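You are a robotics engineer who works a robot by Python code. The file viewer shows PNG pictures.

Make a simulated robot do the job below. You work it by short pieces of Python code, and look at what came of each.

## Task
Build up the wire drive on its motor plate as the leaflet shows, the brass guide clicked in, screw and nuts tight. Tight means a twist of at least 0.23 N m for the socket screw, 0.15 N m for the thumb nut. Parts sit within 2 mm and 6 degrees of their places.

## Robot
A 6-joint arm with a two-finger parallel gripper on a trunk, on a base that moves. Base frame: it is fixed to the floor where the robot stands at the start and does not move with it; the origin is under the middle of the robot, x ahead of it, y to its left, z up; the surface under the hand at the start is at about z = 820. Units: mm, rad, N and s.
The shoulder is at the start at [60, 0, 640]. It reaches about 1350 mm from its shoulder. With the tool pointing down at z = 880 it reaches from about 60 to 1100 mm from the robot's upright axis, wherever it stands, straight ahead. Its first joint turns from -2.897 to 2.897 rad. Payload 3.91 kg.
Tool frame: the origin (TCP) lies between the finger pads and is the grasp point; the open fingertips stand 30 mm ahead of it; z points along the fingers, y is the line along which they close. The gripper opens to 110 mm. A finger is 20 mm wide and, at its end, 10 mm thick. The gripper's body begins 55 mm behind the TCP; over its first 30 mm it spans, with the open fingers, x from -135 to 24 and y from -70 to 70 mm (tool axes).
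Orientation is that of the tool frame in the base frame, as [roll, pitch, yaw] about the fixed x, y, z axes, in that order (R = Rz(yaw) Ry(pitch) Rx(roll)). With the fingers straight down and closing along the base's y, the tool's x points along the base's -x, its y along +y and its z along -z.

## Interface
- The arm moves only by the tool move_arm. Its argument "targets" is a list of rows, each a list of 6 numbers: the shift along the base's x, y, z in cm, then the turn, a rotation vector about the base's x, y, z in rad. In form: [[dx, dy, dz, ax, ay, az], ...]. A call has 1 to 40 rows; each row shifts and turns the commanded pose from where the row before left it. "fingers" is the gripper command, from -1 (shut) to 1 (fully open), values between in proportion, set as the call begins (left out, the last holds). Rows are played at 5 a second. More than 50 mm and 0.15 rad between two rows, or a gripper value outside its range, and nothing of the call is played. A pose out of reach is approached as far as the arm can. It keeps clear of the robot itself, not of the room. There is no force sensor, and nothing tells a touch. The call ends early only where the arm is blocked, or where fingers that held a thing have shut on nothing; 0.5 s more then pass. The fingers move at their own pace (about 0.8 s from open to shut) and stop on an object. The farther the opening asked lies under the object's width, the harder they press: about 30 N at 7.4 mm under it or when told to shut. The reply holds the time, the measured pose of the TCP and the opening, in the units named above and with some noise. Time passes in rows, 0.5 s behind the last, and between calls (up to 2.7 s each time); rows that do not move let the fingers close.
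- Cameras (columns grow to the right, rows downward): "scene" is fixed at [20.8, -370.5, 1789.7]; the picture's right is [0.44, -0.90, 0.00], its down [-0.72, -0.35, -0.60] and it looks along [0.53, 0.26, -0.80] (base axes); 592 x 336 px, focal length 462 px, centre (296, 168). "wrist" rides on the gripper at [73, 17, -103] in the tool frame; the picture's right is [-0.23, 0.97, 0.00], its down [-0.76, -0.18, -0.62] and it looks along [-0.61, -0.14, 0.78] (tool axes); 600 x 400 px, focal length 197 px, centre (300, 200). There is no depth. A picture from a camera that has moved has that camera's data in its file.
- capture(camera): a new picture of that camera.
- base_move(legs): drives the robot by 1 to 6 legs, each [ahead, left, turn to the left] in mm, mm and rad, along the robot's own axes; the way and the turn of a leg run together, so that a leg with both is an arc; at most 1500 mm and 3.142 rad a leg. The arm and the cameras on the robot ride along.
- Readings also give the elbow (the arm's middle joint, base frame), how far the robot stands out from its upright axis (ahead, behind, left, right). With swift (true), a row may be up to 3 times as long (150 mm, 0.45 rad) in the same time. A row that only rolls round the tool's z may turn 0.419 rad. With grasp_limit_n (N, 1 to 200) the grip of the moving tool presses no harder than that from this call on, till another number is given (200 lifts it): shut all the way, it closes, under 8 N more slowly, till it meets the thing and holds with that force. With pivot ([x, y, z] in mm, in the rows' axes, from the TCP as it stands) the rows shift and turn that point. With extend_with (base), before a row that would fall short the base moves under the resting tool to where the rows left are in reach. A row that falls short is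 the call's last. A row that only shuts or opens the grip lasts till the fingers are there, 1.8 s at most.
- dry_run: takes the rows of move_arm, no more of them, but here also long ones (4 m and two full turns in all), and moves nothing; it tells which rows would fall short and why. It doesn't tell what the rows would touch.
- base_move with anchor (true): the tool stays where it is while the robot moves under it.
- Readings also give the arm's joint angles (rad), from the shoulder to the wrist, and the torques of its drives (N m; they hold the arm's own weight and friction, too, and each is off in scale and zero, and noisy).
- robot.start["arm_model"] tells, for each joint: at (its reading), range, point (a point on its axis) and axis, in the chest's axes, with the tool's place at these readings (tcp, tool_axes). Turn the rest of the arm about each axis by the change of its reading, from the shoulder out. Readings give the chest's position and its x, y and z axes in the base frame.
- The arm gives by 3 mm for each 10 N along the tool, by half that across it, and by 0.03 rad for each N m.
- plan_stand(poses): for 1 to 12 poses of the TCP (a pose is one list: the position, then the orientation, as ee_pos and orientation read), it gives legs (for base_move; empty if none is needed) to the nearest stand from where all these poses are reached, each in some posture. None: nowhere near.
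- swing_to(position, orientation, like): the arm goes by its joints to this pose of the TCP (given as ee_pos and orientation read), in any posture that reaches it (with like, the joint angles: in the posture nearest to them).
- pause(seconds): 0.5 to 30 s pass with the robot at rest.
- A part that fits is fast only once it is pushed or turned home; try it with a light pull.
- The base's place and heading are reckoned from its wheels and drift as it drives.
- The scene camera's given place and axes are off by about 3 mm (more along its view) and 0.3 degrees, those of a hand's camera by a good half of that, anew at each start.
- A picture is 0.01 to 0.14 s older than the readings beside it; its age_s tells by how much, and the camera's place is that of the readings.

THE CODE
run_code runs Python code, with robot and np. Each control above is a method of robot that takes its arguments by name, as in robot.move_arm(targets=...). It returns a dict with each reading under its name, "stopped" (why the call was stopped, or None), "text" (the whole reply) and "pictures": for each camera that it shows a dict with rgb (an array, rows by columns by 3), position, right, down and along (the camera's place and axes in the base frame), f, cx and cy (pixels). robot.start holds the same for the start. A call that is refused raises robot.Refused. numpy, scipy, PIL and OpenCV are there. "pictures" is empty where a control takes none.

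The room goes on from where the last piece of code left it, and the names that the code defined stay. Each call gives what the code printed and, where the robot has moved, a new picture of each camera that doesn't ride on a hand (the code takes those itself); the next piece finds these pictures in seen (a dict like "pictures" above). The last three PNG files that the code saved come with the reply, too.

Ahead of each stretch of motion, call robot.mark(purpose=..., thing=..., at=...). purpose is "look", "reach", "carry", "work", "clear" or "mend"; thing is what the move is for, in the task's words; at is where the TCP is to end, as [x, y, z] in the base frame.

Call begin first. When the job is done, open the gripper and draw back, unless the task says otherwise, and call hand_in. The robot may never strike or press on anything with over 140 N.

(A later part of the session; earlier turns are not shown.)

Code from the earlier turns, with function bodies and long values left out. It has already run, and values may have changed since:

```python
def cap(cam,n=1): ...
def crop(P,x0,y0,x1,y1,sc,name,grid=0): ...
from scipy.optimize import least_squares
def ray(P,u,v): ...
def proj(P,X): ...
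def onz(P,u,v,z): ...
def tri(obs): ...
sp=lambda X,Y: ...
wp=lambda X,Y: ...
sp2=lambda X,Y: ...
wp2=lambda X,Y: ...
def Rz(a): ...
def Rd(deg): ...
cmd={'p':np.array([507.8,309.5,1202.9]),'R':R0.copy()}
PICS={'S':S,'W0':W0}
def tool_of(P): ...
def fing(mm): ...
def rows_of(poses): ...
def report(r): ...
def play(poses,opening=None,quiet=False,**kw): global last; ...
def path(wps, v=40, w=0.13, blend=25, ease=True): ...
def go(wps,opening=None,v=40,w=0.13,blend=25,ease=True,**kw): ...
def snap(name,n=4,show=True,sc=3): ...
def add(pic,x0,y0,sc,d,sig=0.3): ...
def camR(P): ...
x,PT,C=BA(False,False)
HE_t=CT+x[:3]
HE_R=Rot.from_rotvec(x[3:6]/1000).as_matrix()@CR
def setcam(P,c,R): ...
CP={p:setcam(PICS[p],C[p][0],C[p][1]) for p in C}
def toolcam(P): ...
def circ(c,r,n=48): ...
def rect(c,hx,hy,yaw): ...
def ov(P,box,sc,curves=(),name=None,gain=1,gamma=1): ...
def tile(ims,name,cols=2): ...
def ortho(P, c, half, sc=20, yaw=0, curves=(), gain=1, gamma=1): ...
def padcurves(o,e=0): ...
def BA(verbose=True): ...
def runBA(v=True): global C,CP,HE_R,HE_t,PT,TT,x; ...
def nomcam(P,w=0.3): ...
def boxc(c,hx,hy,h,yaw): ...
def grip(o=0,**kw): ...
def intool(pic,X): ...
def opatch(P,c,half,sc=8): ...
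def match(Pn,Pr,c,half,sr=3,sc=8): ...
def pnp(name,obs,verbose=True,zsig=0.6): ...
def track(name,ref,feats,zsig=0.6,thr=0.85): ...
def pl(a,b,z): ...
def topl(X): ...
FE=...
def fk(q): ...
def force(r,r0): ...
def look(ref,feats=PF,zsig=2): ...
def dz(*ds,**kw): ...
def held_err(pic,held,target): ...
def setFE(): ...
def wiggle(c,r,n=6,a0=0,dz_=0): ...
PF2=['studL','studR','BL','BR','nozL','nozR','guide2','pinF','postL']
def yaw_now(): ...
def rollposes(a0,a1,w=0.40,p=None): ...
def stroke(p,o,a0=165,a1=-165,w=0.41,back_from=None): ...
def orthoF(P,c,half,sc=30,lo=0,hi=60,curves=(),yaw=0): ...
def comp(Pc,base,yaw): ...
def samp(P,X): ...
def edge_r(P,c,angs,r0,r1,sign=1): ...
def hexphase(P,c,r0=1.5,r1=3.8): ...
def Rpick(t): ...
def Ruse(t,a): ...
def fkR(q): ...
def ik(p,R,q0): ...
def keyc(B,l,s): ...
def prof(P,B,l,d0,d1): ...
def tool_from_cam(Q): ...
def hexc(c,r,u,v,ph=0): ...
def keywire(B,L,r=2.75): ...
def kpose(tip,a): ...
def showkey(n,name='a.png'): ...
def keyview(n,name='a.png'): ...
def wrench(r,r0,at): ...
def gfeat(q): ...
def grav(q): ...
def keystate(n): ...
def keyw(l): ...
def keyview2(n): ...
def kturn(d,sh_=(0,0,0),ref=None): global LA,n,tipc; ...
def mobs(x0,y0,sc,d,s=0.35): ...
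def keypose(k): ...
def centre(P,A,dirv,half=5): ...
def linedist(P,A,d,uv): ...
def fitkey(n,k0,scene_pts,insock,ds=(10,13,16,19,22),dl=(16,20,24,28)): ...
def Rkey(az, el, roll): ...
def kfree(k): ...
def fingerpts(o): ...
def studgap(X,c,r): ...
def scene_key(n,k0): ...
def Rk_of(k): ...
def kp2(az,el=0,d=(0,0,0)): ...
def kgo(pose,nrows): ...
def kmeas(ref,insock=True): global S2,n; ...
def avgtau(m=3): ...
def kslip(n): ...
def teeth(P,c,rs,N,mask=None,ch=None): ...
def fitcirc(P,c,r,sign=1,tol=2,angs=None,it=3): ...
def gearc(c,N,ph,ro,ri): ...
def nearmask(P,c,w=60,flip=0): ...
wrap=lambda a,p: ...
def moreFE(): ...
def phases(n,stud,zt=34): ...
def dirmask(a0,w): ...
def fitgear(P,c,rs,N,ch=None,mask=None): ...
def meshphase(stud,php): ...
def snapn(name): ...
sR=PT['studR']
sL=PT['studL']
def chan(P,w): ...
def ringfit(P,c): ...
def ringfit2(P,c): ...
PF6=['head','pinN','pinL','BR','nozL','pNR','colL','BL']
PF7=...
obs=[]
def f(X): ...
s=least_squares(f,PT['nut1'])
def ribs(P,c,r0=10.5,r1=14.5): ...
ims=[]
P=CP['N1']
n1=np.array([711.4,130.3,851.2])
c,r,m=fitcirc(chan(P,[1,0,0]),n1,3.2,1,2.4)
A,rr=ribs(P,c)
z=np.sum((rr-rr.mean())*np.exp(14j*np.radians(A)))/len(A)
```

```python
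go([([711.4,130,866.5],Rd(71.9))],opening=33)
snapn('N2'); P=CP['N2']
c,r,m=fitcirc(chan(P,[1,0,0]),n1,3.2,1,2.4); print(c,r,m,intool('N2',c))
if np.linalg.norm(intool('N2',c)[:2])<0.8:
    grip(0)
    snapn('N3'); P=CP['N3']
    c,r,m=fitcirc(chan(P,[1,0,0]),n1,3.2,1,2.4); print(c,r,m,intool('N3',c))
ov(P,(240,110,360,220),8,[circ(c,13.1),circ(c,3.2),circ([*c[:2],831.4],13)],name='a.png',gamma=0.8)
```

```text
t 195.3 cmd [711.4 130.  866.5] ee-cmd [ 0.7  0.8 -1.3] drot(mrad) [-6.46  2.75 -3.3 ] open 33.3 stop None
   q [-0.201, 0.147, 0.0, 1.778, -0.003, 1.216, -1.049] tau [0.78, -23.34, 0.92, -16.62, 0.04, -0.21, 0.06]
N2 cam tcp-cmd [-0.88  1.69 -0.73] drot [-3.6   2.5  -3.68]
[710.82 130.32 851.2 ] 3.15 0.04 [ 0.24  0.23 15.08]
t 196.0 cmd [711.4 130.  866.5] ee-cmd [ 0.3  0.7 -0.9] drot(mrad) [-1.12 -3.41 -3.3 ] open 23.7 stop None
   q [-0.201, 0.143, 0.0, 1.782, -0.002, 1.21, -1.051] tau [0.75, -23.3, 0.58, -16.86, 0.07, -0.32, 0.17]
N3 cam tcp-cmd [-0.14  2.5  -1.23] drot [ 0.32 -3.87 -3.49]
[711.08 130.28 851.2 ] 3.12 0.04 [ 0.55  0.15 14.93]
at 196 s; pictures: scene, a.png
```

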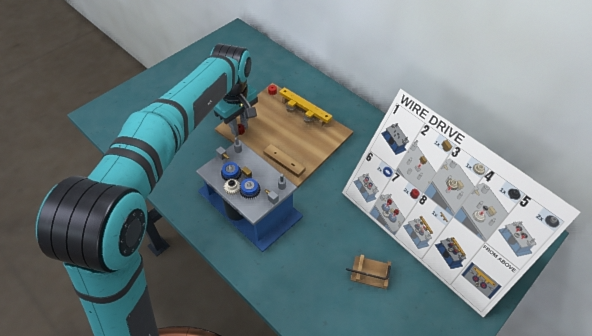

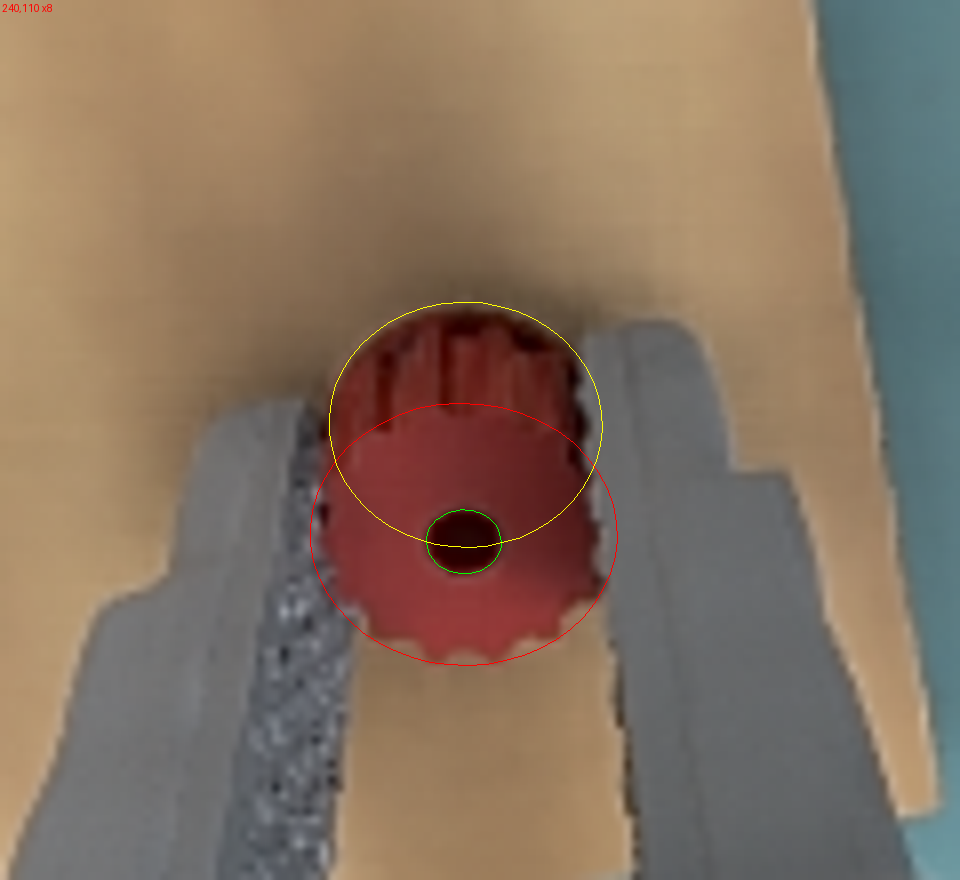

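```python
print([j['range'] for j in robot.start['arm_model']['joints']] if 'joints' in robot.start['arm_model'] else robot.start['arm_model'])
robot.mark(purpose='carry',thing='thumb nut',at=[496.9,-29.4,999])
go([([711.4,130,905],Rd(72)),([700,122,1045],Rd(105)),([510,-21,1045],Rd(158)),([496.9,-29.9,1030],Rd(163.4))],w=0.14,blend=35)
snapn('N4'); P=CP['N4']
print(PF2,PF6,PF7); print(FE)
p,R=TT['N4']; c,r,m=fitcirc(chan(P,[1,0,0]),p+R@[0.3,0.1,15.2],3.2,1,2.4); print(c,r,m,intool('N4',c))
ov(P,(130,20,470,260),4,[circ(c,13.1),circ(sR,3),circ(sL,3),PT['head'],PT['postL'],PT['postR']],name='a.png')
```

```text
{'at': [-0.60772, -0.04468, 0.0, 1.37759, -0.00087, 1.80746, 0.60755], 'range': [[-2.86234, 2.86234], [-1.46608, 2.05949], [0.0, 0.0], [0.03491, 2.56563], [-2.86234, 2.86234], [-2.00713, 2.00713], [-3.00197, 3.00197]], 'point': [[-1.2, -0.5, -149.3], [-1.5, -0.6, 0.7], [-8.5, -5.4, 178.3], [13.2, 10.0, 595.0], [143.8, 100.9, 681.6], [440.4, 307.3, 770.2], [440.7, 307.4, 700.2]], 'axis': [[0.0024, 0.001, -1.0], [-0.5711, 0.8209, -0.0005], [0.0, 0.0, 0.0], [-0.5711, 0.8209, -0.0005], [0.7972, 0.5547, 0.2381], [-0.5709, 0.821, -0.0014], [0.0038, 0.001, -1.0]], 'slides': [False, False, False, False, False, False, False], 'tcp': [441.2, 307.5, 565.2], 'tool_axes': [[-1.0, 0.0, -0.0038], [0.0, 1.0, 0.001], [0.0038, 0.001, -1.0]]}
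t 199.4 cmd [ 496.9  -29.9 1030. ] ee-cmd [-0.4  0.7 -0.4] drot(mrad) [ 2.59  6.53 -7.28] open 23.7 stop None
   q [0.066, -0.267, 0.0, 1.901, 0.002, 1.513, -2.913] tau [0.65, -7.17, 0.25, -17.82, -0.07, -0.01, 0.14]
N4 cam tcp-cmd [-1.84  0.59 -1.  ] drot [ 0.19  8.99 -4.99]
['studL', 'studR', 'BL', 'BR', 'nozL', 'nozR', 'guide2', 'pinF', 'postL'] ['head', 'pinN', 'pinL', 'BR', 'nozL', 'pNR', 'colL', 'BL'] ['head', 'pinN', 'BR', 'nozL', 'nozR', 'pNR', 'pNL', 'colL', 'BL']
{'shaft': (array([484.71,   8.78, 950.43]), 6), 'studL': (array([517.56,  31.37, 961.31]), 4), 'studR': (array([496.88, -29.4 , 961.36]), 4), 'BL': (array([553.72,  78.07, 953.73]), 11), 'BR': (array([496.66, -88.42, 953.73]), 11), 'postL': (array([586.52,  53.18, 975.21]), 4.5), 'postR': (array([537.52, -88.82, 975.2 ]), 4.5), 'nozL': (array([546.86,  59.28, 947.4 ]), 8), 'nozR': (array([502.76, -69.37, 947.4 ]), 8), 'pNL': (array([492.02, 110.85, 928.73]), 8), 'pNR': (array([427.82, -76.45, 928.73]), 8), 'colL': (array([586.21,  53.19, 953.8 ]), 11), 'colR': (array([537.57, -88.7 , 953.73]), 11), 'head': (array([484.71,   8.78, 952.43]), 10), 'pinN': (array([470.51,  13.57, 939.5 ]), 5), 'pinL': (array([489.57,  22.89, 939.5 ]), 5), 'guide2': (array([526.76,  -5.97, 956.51]), 12), 'studL2': (array([517.56,  31.37, 952.31]), 7), 'hubR': (array([496.88, -29.4 , 951.8 ]), 13)}
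[ 496.71  -29.99 1014.5 ] 3.12 0.05 [ 0.49  0.14 15.2 ]
at 199 s; pictures: scene, a.png
```

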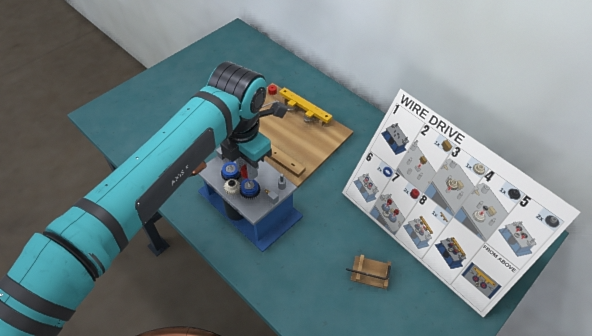

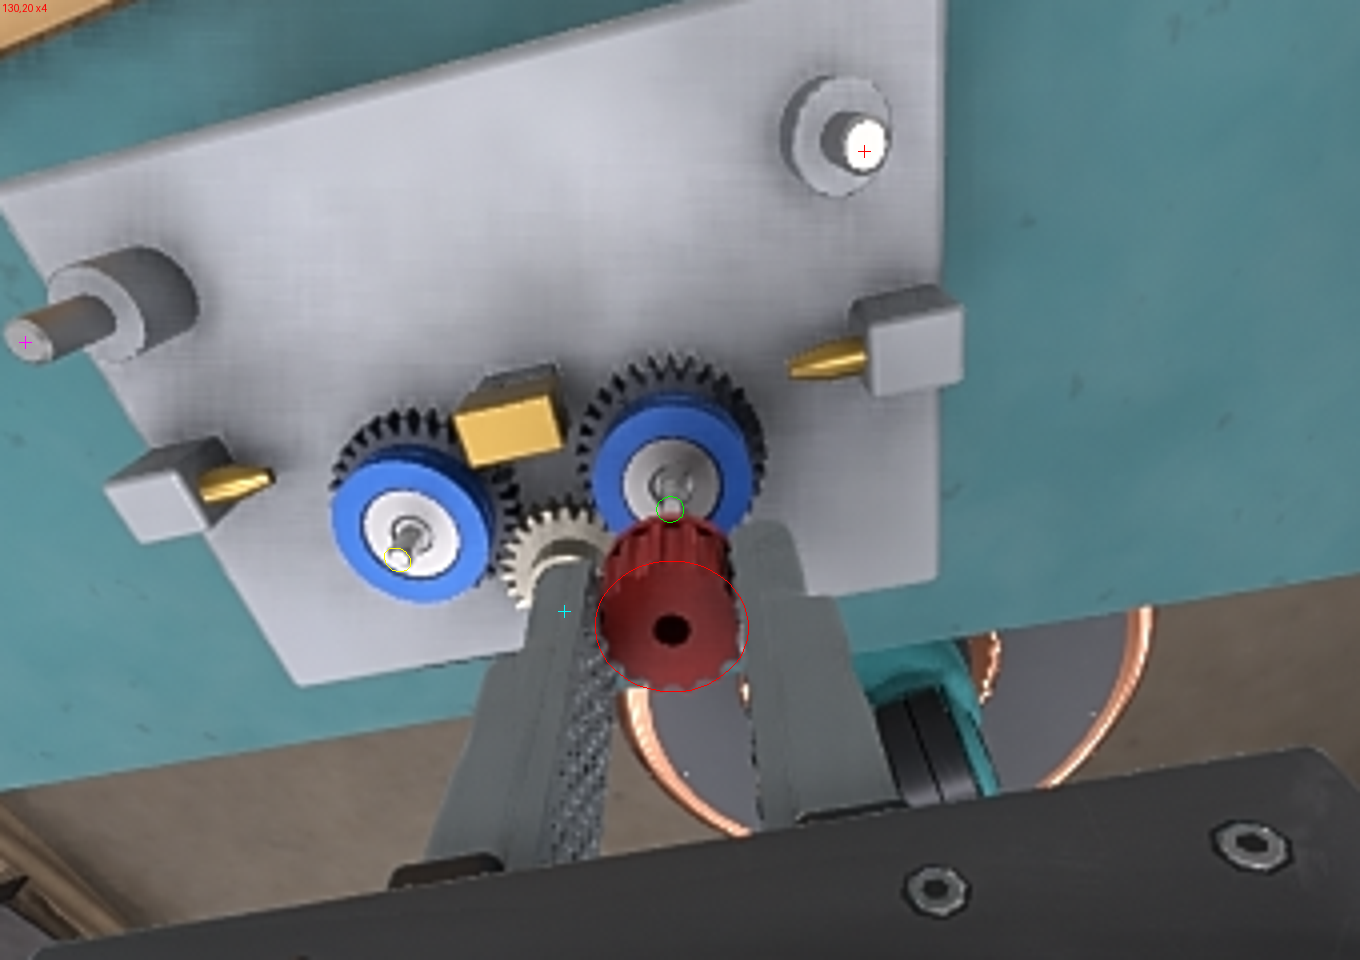

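```python
PF8=['BL','BR','nozL','nozR','guide2','postL','postR','colL','colR']
track('N4','C4',PF8,1.0)
P=CP['N4']
hp=np.array([0.4,0.12,35.0])
print(held_err('N4',hp,sR))
for s_ in (sR,sL):
    print(fitcirc(chan(P,[-1,0,1]),[*s_[:2],951.8],11.3,1,2.0),s_)
ov(P,(130,20,400,200),5,[circ([*sR[:2],951.8],11),circ(sR,3),circ(sL,3),circ([*sL[:2],951.8],11),circ(PT['postL'],4),circ(PT['postR'],4)],name='a.png')
```

```text
N4 seen-cmd [-0.85  1.09 -0.5   0.7   8.09 -6.45] res [-0.5  0.7 -0.   0.5 -0.5 -0.2  0.7 -0.8]
   BL:0.96 BR:0.93 nozL:0.92 nozR:0.79 guide2:0.74 postL:0.92 postR:0.00 colL:0.69 colR:0.00
[  0.76  -0.38 -30.14]
code49:9: RuntimeWarning: invalid value encountered in scalar divide
  w=np.clip(g-0.4*g[i],0,None)*(np.abs(rs-rs[i])<0.9); out.append((w@rs)/w.sum())
Traceback (most recent call last):
  File "code120", line 7, in <module>
    print(fitcirc(chan(P,[-1,0,1]),[*s_[:2],951.8],11.3,1,2.0),s_)
          ~~~~~~~^^^^^^^^^^^^^^^^^^^^^^^^^^^^^^^^^^^^^^^^^^^^^
  File "code90", line 8, in fitcirc
    s=least_squares(lambda k:k[0]*np.cos(a)+k[1]*np.sin(a)+k[2]-rr,[0,0,r],loss='cauchy',f_scale=0.2); c[:2]+=s.x[:2]; r=s.x[2]; tol=1.2
ValueError: Residuals are not finite in the initial point.
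at 199 s; pictures: none, as the robot has not moved
```

```python
P=CP['N4']
def cobs(P,X,r,w,sign,tol=1.5,angs=None,s=0.2):
    c,rr,m=fitcirc(chan(P,w),X,r,sign,tol,angs); print(np.round(c-np.array(X),2),rr,m); return (np.array(X,float),proj(P,c),s)
ob=[cobs(P,[*sR[:2],951.8],11.3,[-1,0,1],1,angs=np.arange(-140,100,8)),
    cobs(P,[*sL[:2],951.8],11.3,[-1,0,1],1),
    cobs(P,PT['postR'],3.3,[1,1,1],-1),
    cobs(P,FE['colR'][0],10,[1,1,1],-1,angs=np.arange(-30,170,8),s=1)]
ov(P,(130,20,400,200),5,[circ([*sR[:2],951.8],11),circ(sR,3),circ(sL,3),circ([*sL[:2],951.8],11),circ(PT['postL'],4),circ(PT['postR'],4),circ(FE['colR'][0],9),circ(FE['colL'][0],9)],name='a.png')
```

```text
[-0.7   0.63  0.  ] 11.75 0.03
[0.03 0.78 0.  ] 11.56 0.1
[-0.04  0.41  0.  ] 3.14 0.06
[0.13 0.56 0.  ] 8.51 0.13
at 199 s; pictures: a.png
```

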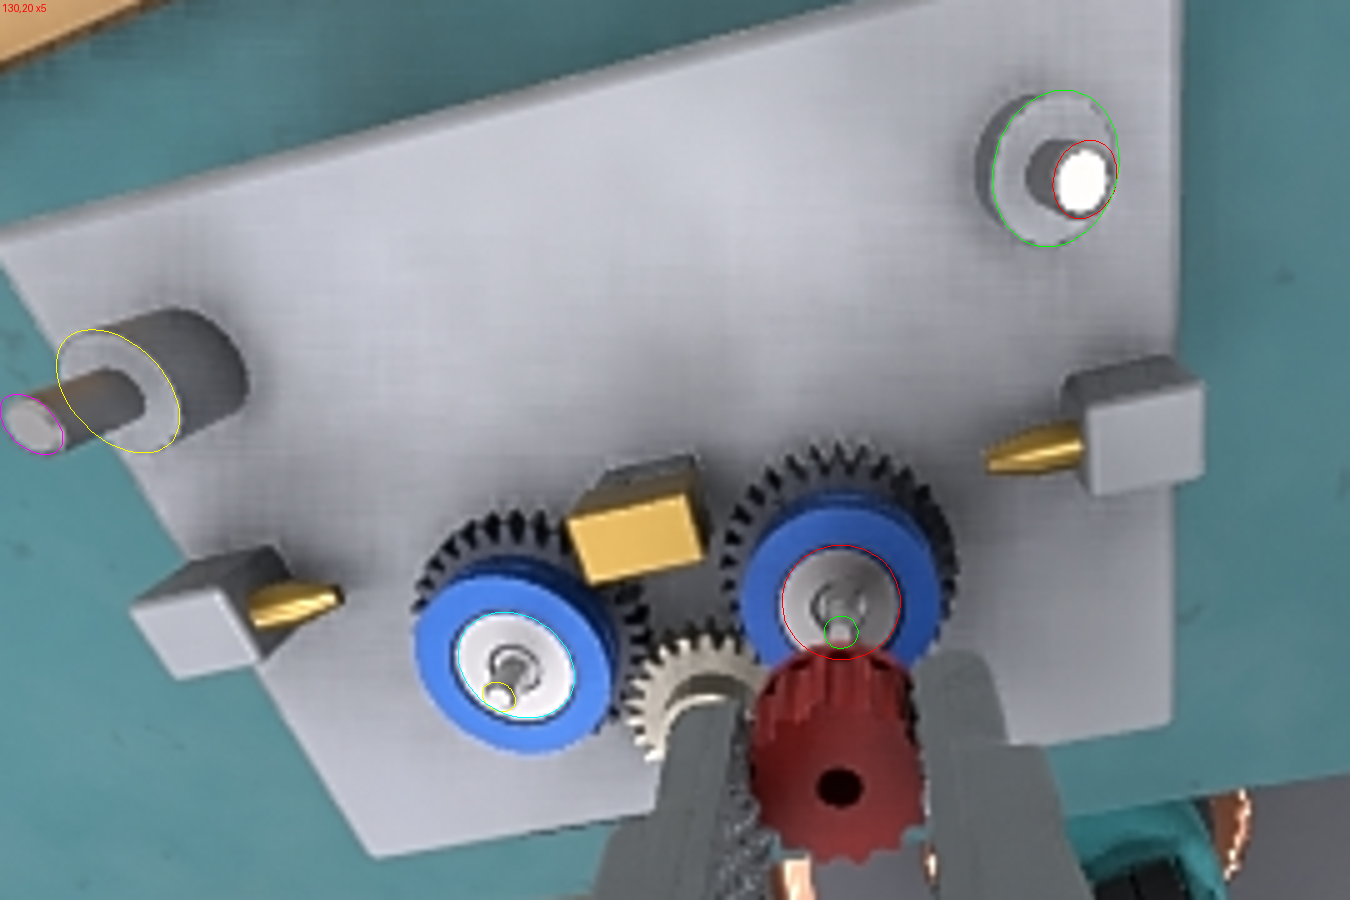

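```python
ob=[cobs(P,[*sR[:2],951.8],11.3,[-1,0,1],1,angs=np.arange(-140,100,8),s=0.4),
    cobs(P,[*sL[:2],951.8],10.8,[1,0,0],-1,s=0.3),
    cobs(P,PT['postR'],3.3,[1,1,1],-1),
    cobs(P,PT['postL'],3.3,[1,0,0],-1,s=0.4),
    cobs(P,[*sR[:2],951.8],5,[1,1,1],1,1.0,angs=np.arange(-140,100,8),s=0.3)]
ob+=[(FE[k][0],proj(P,FE[k][0]),0.5) for k in ('BL','BR')]
pnp('N4',ob,True,1.0); e=held_err('N4',hp,sR); print(e)
p=cmd['p'].copy()
go([([p[0]+0.0,p[1],1002.5],cmd['R'])]); free=last
n=look('N4',PF8,1.0); print(n,held_err(n,hp,sR))
ov(CP[n],(130,20,470,260),4,name='a.png')
```

```text
[-0.7   0.63  0.  ] 11.75 0.03
[-0.12  0.59  0.  ] 11.12 0.05
[-0.04  0.41  0.  ] 3.14 0.06
[-0.53 -0.28  0.  ] 3.82 0.15
[-0.76  0.38  0.  ] 5.61 0.13
N4 seen-cmd [-0.82  0.76 -0.42  0.45  5.26 -6.35] res [ 0.  -1.5  1.  -0.2  0.6  0.9 -1.8 -0.3 -0.9 -1.7  0.2  0.6 -0.7  0.9]
[  0.63  -0.04 -30.23]
t 200.5 cmd [ 496.9  -29.9 1002.5] ee-cmd [-0.6  1.5 -1.6] drot(mrad) [ 3.17  8.44 -7.28] open 23.7 stop None
   q [0.066, -0.267, 0.0, 1.951, 0.002, 1.463, -2.911] tau [0.87, -6.66, 0.92, -17.66, 0.1, 0.08, 0.08]
L59 seen-cmd [-0.51  1.04 -0.42  1.3   7.32 -6.4 ] res [ 0.1 -0.2 -0.8  1.3  0.4 -0.6  1.8 -0.   0.6  0.3 -0.4 -0.4  0.9  0.8 -0.   0.2 -5.  -1.7]
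   BL:0.99 BR:0.97 nozL:0.98 nozR:0.93 guide2:0.97 postL:0.90 postR:0.96 colL:0.94 colR:0.89
L59 [ 0.39 -0.35 -2.72]
at 200 s; pictures: scene, a.png
```

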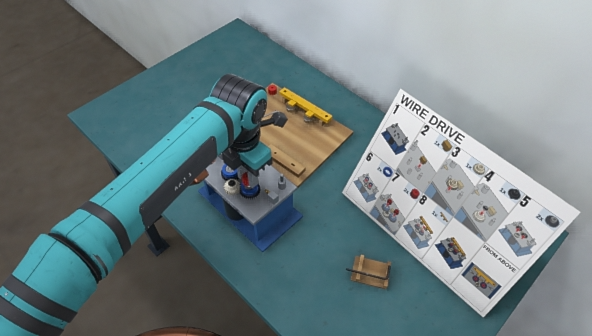

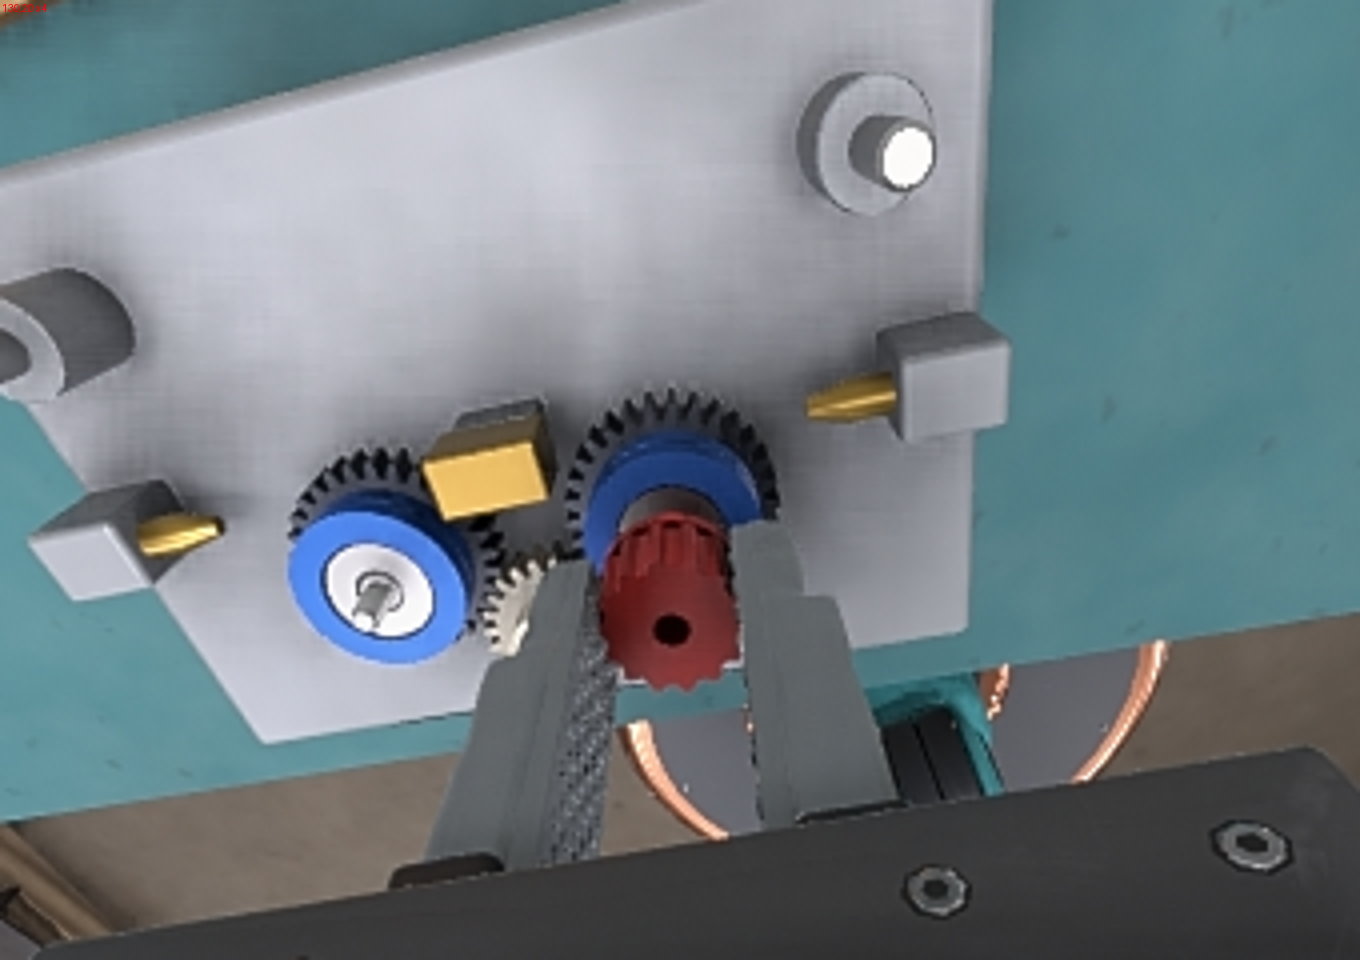

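```python
p=cmd['p'].copy(); d=np.array([0.2,-0.15,0])
play([(p+d+[0,0,-2],cmd['R']),(p+d+[0,0,-4],cmd['R']),(p+d+[0,0,-5.5],cmd['R'])]); print(force(last,free))
PF8=['BL','BR','nozL','nozR','guide2','postR','studL2']
n=look('L59',PF8,2.0); print(n,held_err(n,hp,sR))
def nut_in_tool(n,z=15.2):
    p,R=TT[n]; c,r,m=fitcirc(chan(CP[n],[1,0,0]),p+R@[0.3,0.1,z],3.2,1,2.4); return intool(n,c),r
print(nut_in_tool(n))
```

```text
t 201.6 cmd [497.1  -30.05 997.  ] ee-cmd [-0.6   0.45  0.  ] drot(mrad) [ 3.17  8.44 -7.28] open 23.7 stop None
   q [0.066, -0.265, 0.0, 1.96, 0.002, 1.454, -2.911] tau [1.21, -7.15, 0.72, -17.42, 0.06, 0.03, -0.01]
[-0.11  0.23  0.26]
L60 seen-cmd [-0.1   1.16 -0.55  1.62  8.23 -6.39] res [ 0.  -0.   0.3  0.1 -0.  -0.3 -2.7  0.6  0.4  0.2  0.4 -0.4  0.1 -0.1]
   BL:0.99 BR:0.99 nozL:0.98 nozR:0.93 guide2:0.99 postR:0.98 studL2:0.97
L60 [-0.18 -0.34  2.9 ]
(array([ 0.48,  0.15, 15.2 ]), np.float64(3.11))
at 202 s; pictures: scene
```

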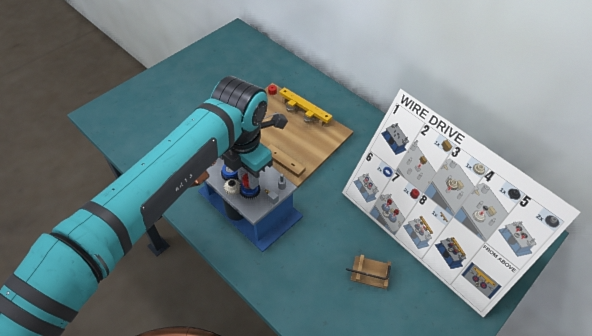

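```python
p=cmd['p'].copy(); d=np.array([-0.05,-0.1,0])
play([(p+d+[0,0,-2.5],cmd['R']),(p+d+[0,0,-4.5],cmd['R'])]); print(force(last,free))
n=look('L59',PF8,2.0); print(n,held_err(n,hp,sR)); print(nut_in_tool(n))
```

```text
t 202.3 cmd [497.05 -30.15 992.5 ] ee-cmd [ 0.95  1.55 -0.2 ] drot(mrad) [ 3.17  8.44 -7.28] open 23.7 stop None
   q [0.066, -0.265, 0.0, 1.969, 0.002, 1.445, -2.911] tau [1.26, -7.22, 0.81, -17.25, 0.14, 0.1, 0.07]
[ 0.17 -0.08  0.42]
L61 seen-cmd [-0.31  1.08 -0.08  1.39  7.7  -6.21] res [-0.3  0.1 -0.1  0.1  0.3 -0.5  0.6 -0.1 -0.2  0.3 -0.2  0.  -0.1 -0.1]
   BL:0.99 BR:0.98 nozL:0.98 nozR:0.96 guide2:0.99 postR:0.98 studL2:0.95
L61 [ 0.05 -0.14  6.94]
(array([ 0.5 ,  0.14, 15.2 ]), np.float64(3.1))
at 202 s; pictures: scene
```

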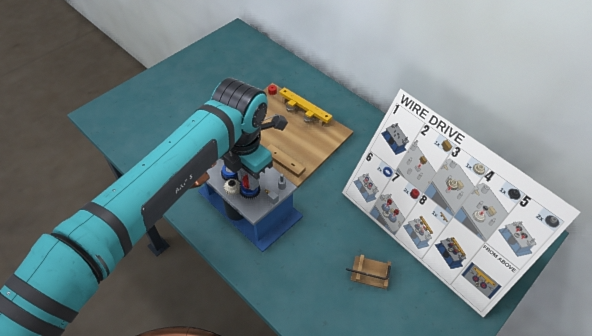

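```python
dz(-1.8,-3.0)
n=look('L61',PF8,2.0); print(n,TT[n][0],held_err(n,hp,sR)); print(nut_in_tool(n))
```

```text
t 203.0 cmd [497.05 -30.15 989.5 ] ee-cmd [-0.45  1.65  0.9 ] drot(mrad) [ 0.59  4.   -6.27] open 23.7 stop None
   q [0.066, -0.267, 0.0, 1.97, 0.002, 1.44, -2.911] tau [0.41, -6.8, 0.97, -15.69, 0.17, 0.28, 0.12]
   F [ 0.93 -0.44  2.75]
L62 seen-cmd [-0.13  0.99  1.33  1.59  5.11 -6.23] res [ 0.  -0.4  0.6  0.1 -0.2  0.1 -0.7  0.2  0.1 -0.1  0.  -0.1 -0.   0. ]
   BL:0.99 BR:0.99 nozL:0.99 nozR:0.97 guide2:0.99 postR:0.98 studL2:0.96
L62 [496.92 -29.16 990.83] [-0.22 -0.06  8.53]
(array([ 0.69,  0.23, 15.2 ]), np.float64(3.11))
at 203 s; pictures: scene
```

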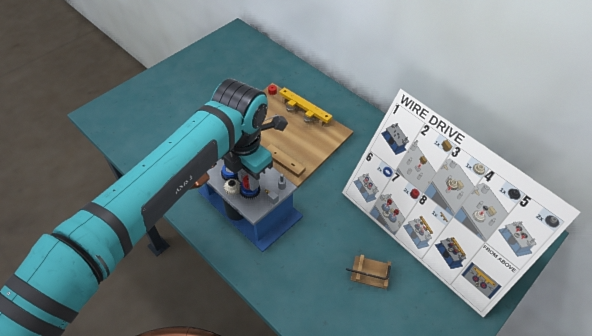

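```python
robot.mark(purpose='work',thing='thumb nut',at=[497,-30,989.5])
ps=rollposes(163.4,-170.9,0.36); ps=[(p+[0,0,-0.5*(i+1)/len(ps)],R) for i,(p,R) in enumerate(ps)]
play(ps); print(force(last,free))
n=look('L62',PF8,2.0); print(n,TT[n][0],held_err(n,hp,sR)); print(nut_in_tool(n))
dz(1.5,3.2)
n2=look(n,PF8,2.0); print(n2,TT[n2][0],held_err(n2,hp,sR)); print(nut_in_tool(n2))
tile([ov(CP[k],(180,60,420,230),4) for k in (n,n2)],'a.png',1)
```

```text
t 207.1 cmd [497.05 -30.15 989.  ] ee-cmd [1.05 0.55 0.1 ] drot(mrad) [-2.04  2.72 -7.82] open 23.7 stop None
   q [0.065, -0.267, 0.0, 1.974, -0.003, 1.436, 2.929] tau [0.52, -7.35, 0.67, -16.44, 0.43, 0.49, 0.19]
[ 1.69 -1.44  1.13]
L63 seen-cmd [-0.23  0.99  0.96 -4.46  4.37 -6.77] res [-0.6  0.2  0.9 -0.2  1.  -0.8  5.1  1.  -1.  -0.  -2.1 -0.1]
   BL:0.98 BR:0.94 nozL:0.97 nozR:0.87 guide2:0.94 postR:0.91 studL2:0.78
L63 [496.82 -29.16 989.96] [-0.21 -0.02  9.4 ]
(array([ 0.73,  0.26, 15.2 ]), np.float64(3.14))
t 207.6 cmd [497.05 -30.15 992.2 ] ee-cmd [ 1.05  0.55 -3.1 ] drot(mrad) [-2.04  2.72 -7.82] open 23.7 stop None
   q [0.065, -0.267, 0.0, 1.974, -0.003, 1.436, 2.927] tau [0.59, -9.59, 0.6, -19.93, 0.35, 0.5, 0.01]
   F [ 1.71 -1.13 -5.06]
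L64 seen-cmd [-0.23  0.95 -2.26 -3.68  4.66 -6.02] res [ 0.3 -0.1  0.2  0.  -0.2 -0.   0.1  0.1 -0.2 -0.1 -0.1 -0.   0.1  0. ]
   BL:1.00 BR:1.00 nozL:1.00 nozR:1.00 guide2:1.00 postR:0.99 studL2:0.99
L64 [496.82 -29.2  989.94] [-0.19 -0.01  9.42]
(array([ 0.72,  0.25, 15.2 ]), np.float64(3.12))
at 208 s; pictures: scene, a.png
```

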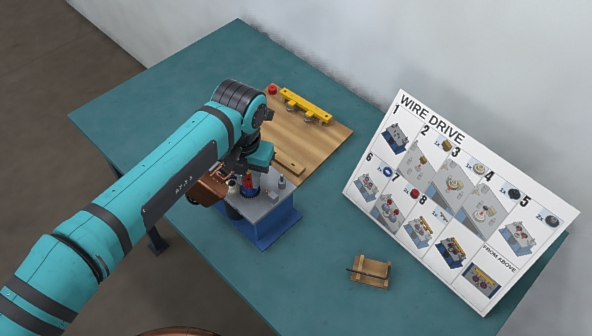

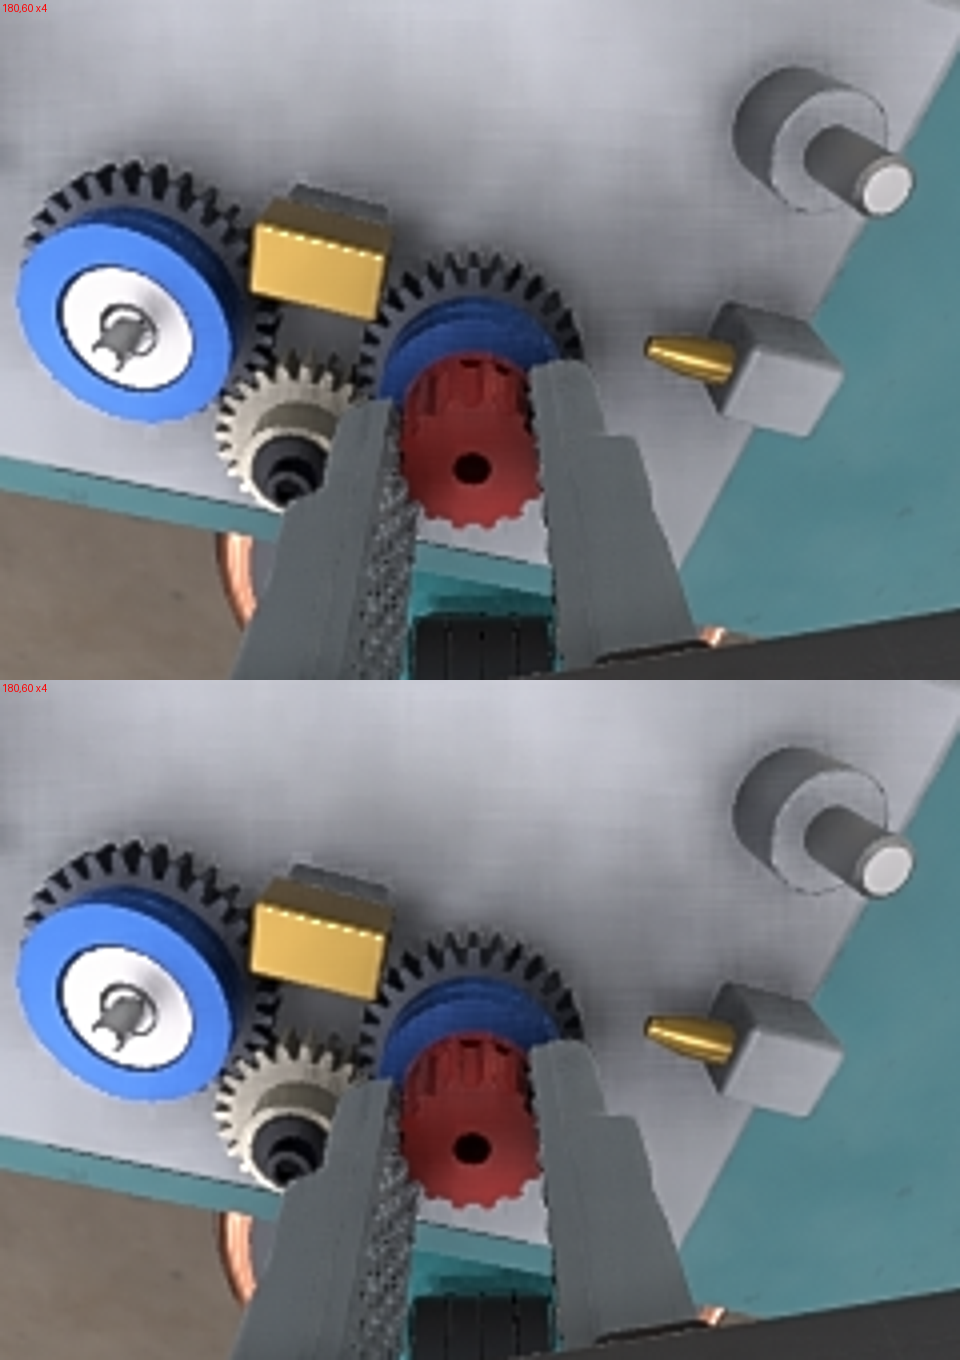

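```python
def nstroke(p,a0,a1,o=33,w=0.41,lim=15):
    a=yaw_now()
    play([(np.array(p,float),cmd['R'])],opening=o,quiet=True)
    play(rollposes(a,a0,0.41),quiet=True); t0=last['joint torques'][6]
    grip(0,quiet=True,grasp_limit_n=lim); t1=last['joint torques'][6]; o1=last['opening']
    P=cap('wrist',3); P['cmd']=(cmd['p'].copy(),cmd['R'].copy()); PICS['pre']=P
    play(rollposes(a0,a1,w)); print('   F',force(last,free),'tau7 before',t0,t1,'open',o1)
print(yaw_now())
nstroke([497.05,-30.15,990.2],163.4,-170.9)
n=look('L63',PF8,2.0); print(n,TT[n][0]); print(nut_in_tool(n))
def nut_top(n,s_):
    P=CP[n]; c,r,m=fitcirc(chan(P,[1,0,0]),[*s_[:2],973.5],3.2,1,2.4); o,d=ray(P,*proj(P,c)); t=((s_[:2]-o[:2])@d[:2])/(d[:2]@d[:2]); return o+t*d
for k in ('L62','L63',n): print(k,nut_top(k,sR))
tile([ov(PICS['pre'],(250,120,350,210),6),ov(CP[n],(250,120,350,210),6)],'a.png',2)
```

```text
-170.9
t 216.6 cmd [497.05 -30.15 990.2 ] ee-cmd [ 0.35  1.95 -0.8 ] drot(mrad) [ -3.02   2.57 -10.82] open 24.2 stop None
   q [0.063, -0.269, 0.0, 1.974, -0.003, 1.435, 2.929] tau [0.62, -7.8, -0.11, -18.3, 0.19, 0.54, 0.13]
   F [ 1.86 -0.52 -1.97] tau7 before 0.02 0.12 open 24.2
L65 seen-cmd [-0.27  0.89 -0.41 -3.28  2.97 -7.71] res [ 0.4 -0.1  0.2  0.2 -0.1  0.   0.   0.2 -0.4  0.1 -0.  -0.2 -0.3 -0.1]
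   BL:1.00 BR:1.00 nozL:1.00 nozR:0.99 guide2:0.99 postR:1.00 studL2:0.98
L65 [496.78 -29.26 989.79]
(array([ 1.12,  0.38, 15.2 ]), np.float64(3.07))
L62 [496.96 -29.27 974.72]
L63 [496.88 -29.31 973.75]
L65 [496.88 -29.42 972.93]
at 217 s; pictures: scene, a.png
```

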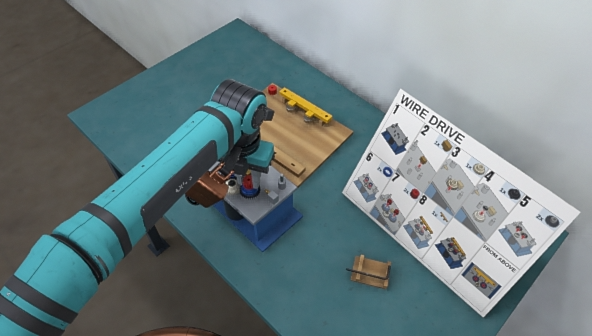

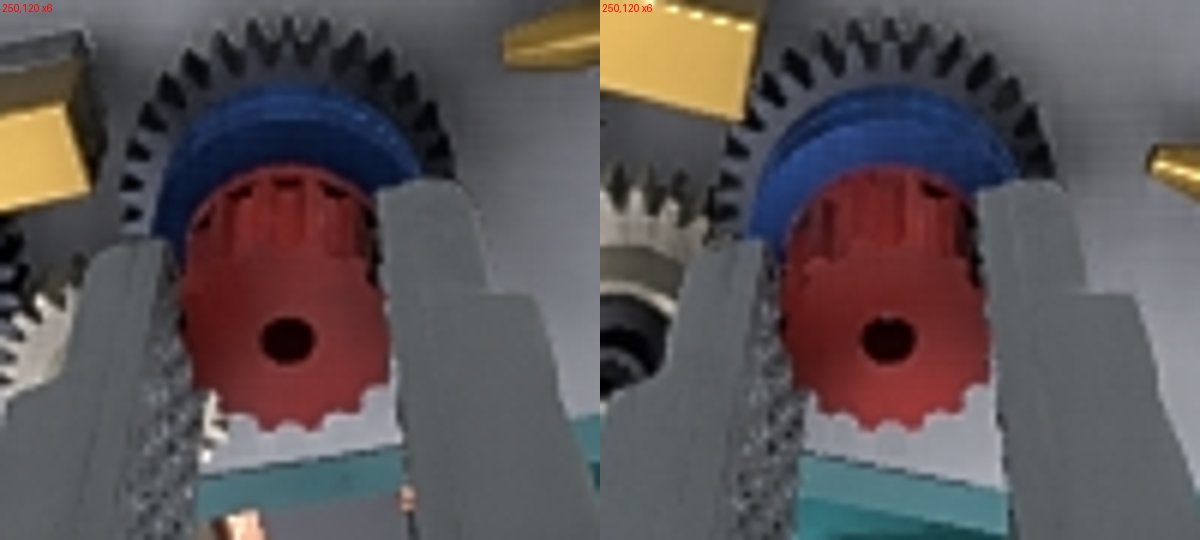

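```python
nstroke([497.05,-30.15,989.6],163.4,-170.9,w=0.36)
n=look('L63',PF8,2.0); print(n,TT[n][0],nut_top(n,sR))
tile([ov(PICS['pre'],(250,120,350,210),6),ov(CP[n],(250,120,350,210),6)],'a.png',2)
```

```text
t 225.9 cmd [497.05 -30.15 989.6 ] ee-cmd [-0.95  2.45 -0.8 ] drot(mrad) [ -5.45   5.24 -14.81] open 24.2 stop None
   q [0.063, -0.267, 0.0, 1.976, -0.005, 1.436, 2.936] tau [-0.23, -6.96, 0.58, -18.78, 0.78, -0.39, 0.12]
   F [-2.09 -2.71 -1.24] tau7 before 0.14 0.1 open 24.1
L66 seen-cmd [ -0.73   0.89  -0.34  -5.52   5.53 -11.7 ] res [ 0.8 -0.1  0.4  0.1 -0.8 -0.  -0.1  0.2 -0.7 -0.4  0.1  0.1  0.3  0. ]
   BL:1.00 BR:0.99 nozL:0.99 nozR:0.98 guide2:0.99 postR:0.98 studL2:0.98
L66 [496.32 -29.26 989.26] [496.88 -29.34 971.86]
at 226 s; pictures: scene, a.png
```

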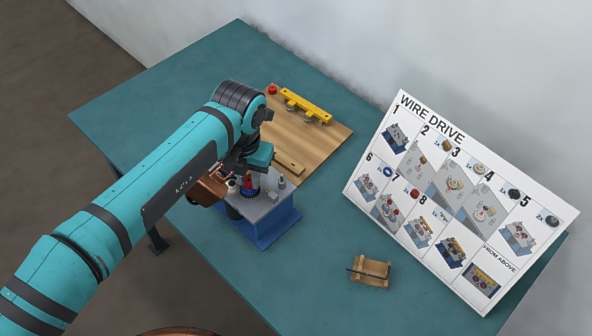

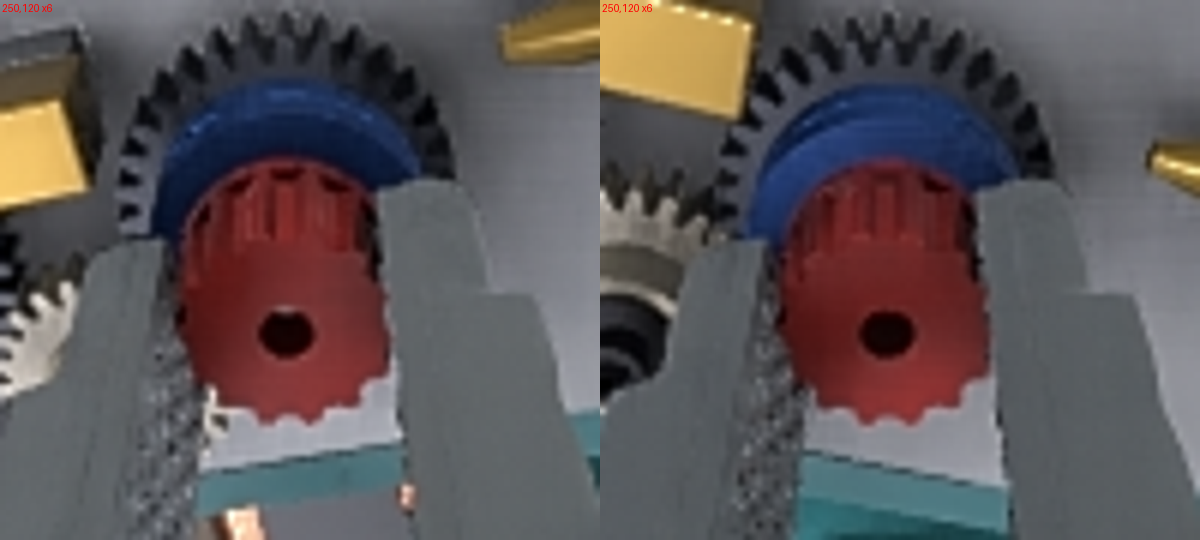

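```python
def ribphase(P):
    # rib angle of the nut in the tool frame (deg, mod 25.7), from the hand camera alone
    Q=setcam(P,np.array([0,0,1000.])+Rd(0)@HE_t,Rd(0)@HE_R)
    c,r,m=fitcirc(chan(Q,[1,0,0]),[-0.3,0.1,1000-17.3],3.2,1,2.4)
    A=np.arange(-51.4,51.4,1.0); rr=edge_r(chan(Q,[1,-1,0]),c,A,10.5,14.3,-1)
    z=np.sum((rr-rr.mean())*np.exp(14j*np.radians(A)))/len(A); return round(np.degrees(np.angle(z))/14,1),round(abs(z),2)
def regrip(p,a0,o=33,lim=15):
    a=yaw_now()
    play([(np.array(p,float),cmd['R'])],opening=o,quiet=True)
    play(rollposes(a,a0,0.41),quiet=True)
    grip(0,quiet=True,grasp_limit_n=lim); PICS['pre']=cap('wrist',3); print('gripped',last['opening'],last['joint torques'][6],ribphase(PICS['pre']))
def turn_until(angs,thr=0.3):
    for a in angs:
        play(rollposes(yaw_now(),a,0.36),quiet=True); P=cap('wrist',3); PICS['post']=P
        lag=(-last['joint angles'][0]-np.radians(a)-last['joint angles'][6])*1000
        ph=ribphase(P); print(a,'tau7',last['joint torques'][6],'lag',round(lag),'open',last['opening'],'rib',ph)
        d=(ph[0]-ribphase(PICS['pre'])[0]+12.86)%25.71-12.86
        if last['joint torques'][6]>thr or abs(d)>3: return True
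    return False
print(ribphase(PICS['pre']),ribphase(PICS['L66']),ribphase(PICS['L65']))
regrip([497.05,-30.15,989.4],163.4)
turn_until([90,20,-50,-110,-170.9])
tile([ov(PICS['pre'],(250,120,350,210),6),ov(PICS['post'],(250,120,350,210),6)],'a.png',2)
```

```text
(np.float64(0.8), np.float64(0.32)) (np.float64(0.6), np.float64(0.33)) (np.float64(0.9), np.float64(0.33))
gripped 24.0 0.05 (np.float64(-0.2), np.float64(0.32))
90 tau7 0.07 lag -11 open 23.9 rib (np.float64(-0.4), np.float64(0.33))
20 tau7 -0.04 lag -9 open 23.9 rib (np.float64(-0.5), np.float64(0.34))
-50 tau7 0.2 lag -9 open 23.9 rib (np.float64(-0.8), np.float64(0.32))
-110 tau7 0.06 lag -9 open 23.9 rib (np.float64(-1.0), np.float64(0.32))
-170.9 tau7 0.03 lag -12 open 23.9 rib (np.float64(-0.9), np.float64(0.32))
at 238 s; pictures: scene, a.png
```

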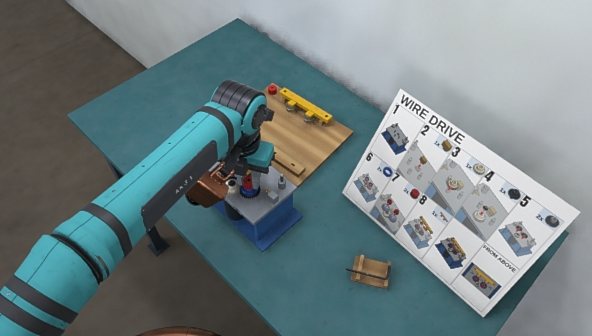

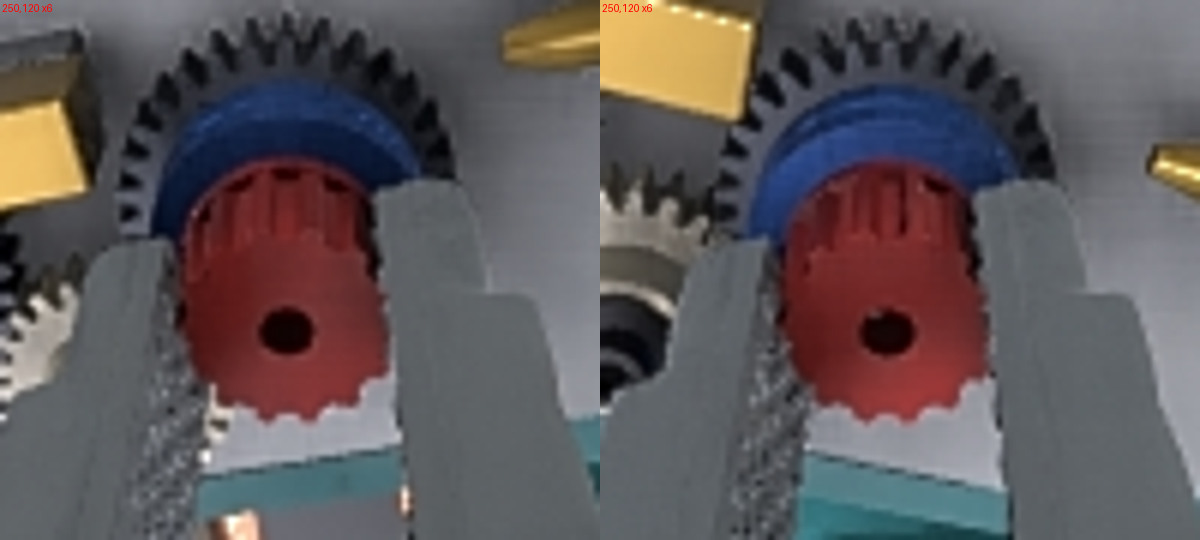

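```python
n=look('L63',PF8,2.0); print(n,TT[n][0],nut_top(n,sR))
regrip([497.05,-30.15,989.2],163.4)
turn_until([90,50,15,-20,-60,-110,-170.9])
tile([ov(PICS['pre'],(250,120,350,210),6),ov(PICS['post'],(250,120,350,210),6)],'a.png',2)
```

```text
L67 seen-cmd [-0.64  0.85 -0.55 -2.38  5.02 -8.54] res [ 0.7 -0.1  0.6  0.2 -0.7 -0.2  0.2  0.1 -0.6 -0.2 -0.3  0.1  0.2 -0. ]
   BL:1.00 BR:1.00 nozL:1.00 nozR:0.99 guide2:0.99 postR:0.98 studL2:0.97
L67 [496.41 -29.3  988.85] [496.88 -29.37 971.04]
gripped 23.6 0.01 (np.float64(-1.1), np.float64(0.34))
90 tau7 0.15 lag -10 open 23.6 rib (np.float64(-1.2), np.float64(0.35))
50 tau7 0.18 lag -7 open 24.3 rib (np.float64(-9.1), np.float64(0.36))
at 246 s; pictures: scene, a.png
```

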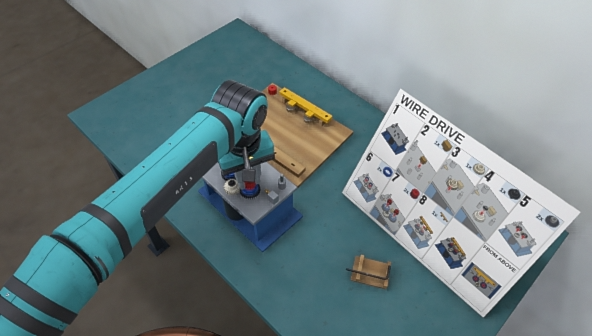

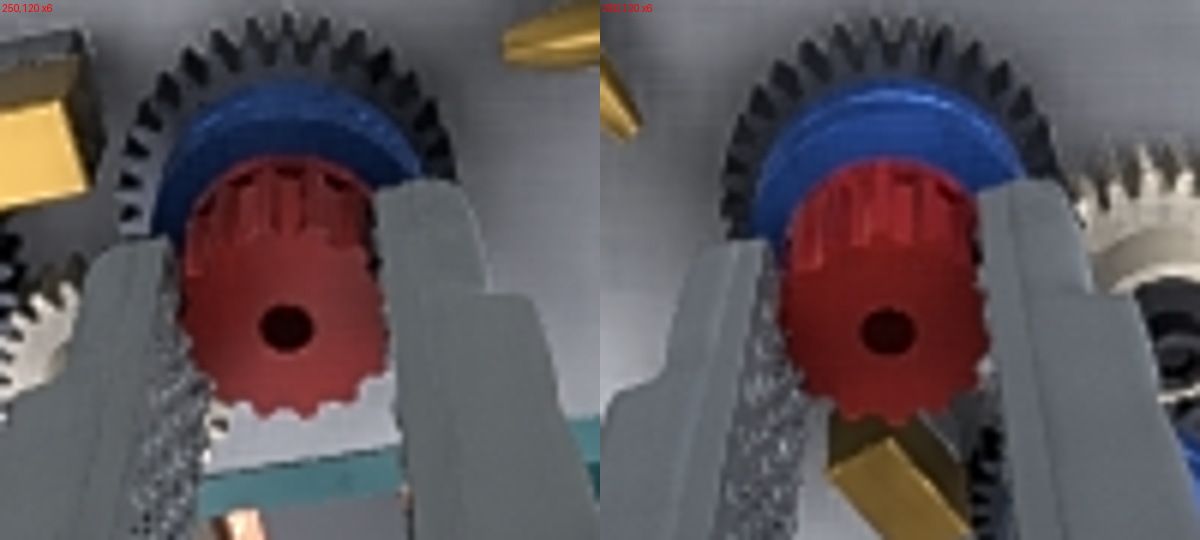

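```python
grip(0,grasp_limit_n=200); print(ribphase(cap('wrist',3)))
for a in (40,30):
    play([(cmd['p'],Rd(a+5)),(cmd['p'],Rd(a))],quiet=True); P=cap('wrist',3); ph=ribphase(P)
    lag=(-last['joint angles'][0]-np.radians(a)-last['joint angles'][6])*1000
    print(a,'tau7',last['joint torques'][6],'lag',round(lag),'open',last['opening'],'rib',ph,'world',(ph[0]+a)%25.71,'was',40.9%25.71)
r=avgtau(2)
```

```text
t 246.4 cmd [497.05 -30.15 989.2 ] ee-cmd [ 1.45  1.05 -1.2 ] drot(mrad) [ 4.2  -2.77 -7.07] open 23.9 stop None
   q [0.066, -0.269, 0.0, 1.976, 0.003, 1.429, -0.934] tau [0.32, -7.29, 0.66, -16.83, 0.52, 0.31, 0.2]
(np.float64(-9.1), np.float64(0.38))
40 tau7 0.3 lag 4 open 23.3 rib (np.float64(0.6), np.float64(0.37)) world 14.89 was 15.189999999999998
30 tau7 0.46 lag 2 open 23.3 rib (np.float64(4.7), np.float64(0.33)) world 8.990000000000002 was 15.189999999999998
tau7 samples [0.34 0.36 0.34]
at 249 s; pictures: scene
```

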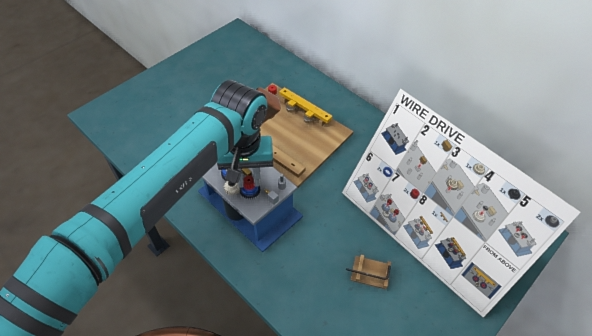

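```python
robot.mark(purpose='clear',thing='thumb nut',at=[497,-30,1035])
grip(34,quiet=True); snapn('N5'); print(ribphase(PICS['N5']))
robot.mark(purpose='reach',thing='thumb nut',at=[886.3,121,866.5])
go([([497.05,-30.15,1040],Rd(30)),([660,35,1040],Rd(50)),([880,118,960],Rd(72)),([886.3,121,888],Rd(72))],w=0.14,blend=28)
snapn('N6'); P=CP['N6']
n2=np.array([886.3,121.3,851.2])
c,r,m=fitcirc(chan(P,[1,0,0]),n2,3.2,1,2.6); print(c,r,m,intool('N6',c))
A=np.arange(-77.1,77.1,1.0)+72; rr=edge_r(chan(P,[1,-1,0]),c,A,10.5,14.3,-1)
z=np.sum((rr-rr.mean())*np.exp(14j*np.radians(A)))/len(A); print(abs(z),np.degrees(np.angle(z))/14)
ov(P,(200,60,420,260),4,[circ(c,13.1),circ(c,3.2),circ([*c[:2],831.4],13)],name='a.png')
ov(P,(0,0,600,300),3,name='b.png')
```

```text
N5 cam tcp-cmd [-0.1   2.27  1.38] drot [ 2.01 -4.73 -6.46]
(np.float64(5.0), np.float64(0.31))
t 253.4 cmd [886.3 121.  888. ] ee-cmd [-0.9  1.5 -0.4] drot(mrad) [-0.77  0.87 -4.04] open 34.4 stop None
   q [-0.148, 0.421, 0.0, 1.353, 0.0, 1.367, -1.101] tau [1.14, -34.81, 0.42, -17.08, 0.12, -0.26, 0.08]
N6 cam tcp-cmd [-1.56  2.39 -1.27] drot [ 0.25  2.27 -5.49]
[886.67 120.11 851.2 ] 3.09 0.04 [ 1.25 -1.33 36.42]
0.26185409971555007 1.8573744008002497
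at 253 s; pictures: scene, a.png, b.png
```

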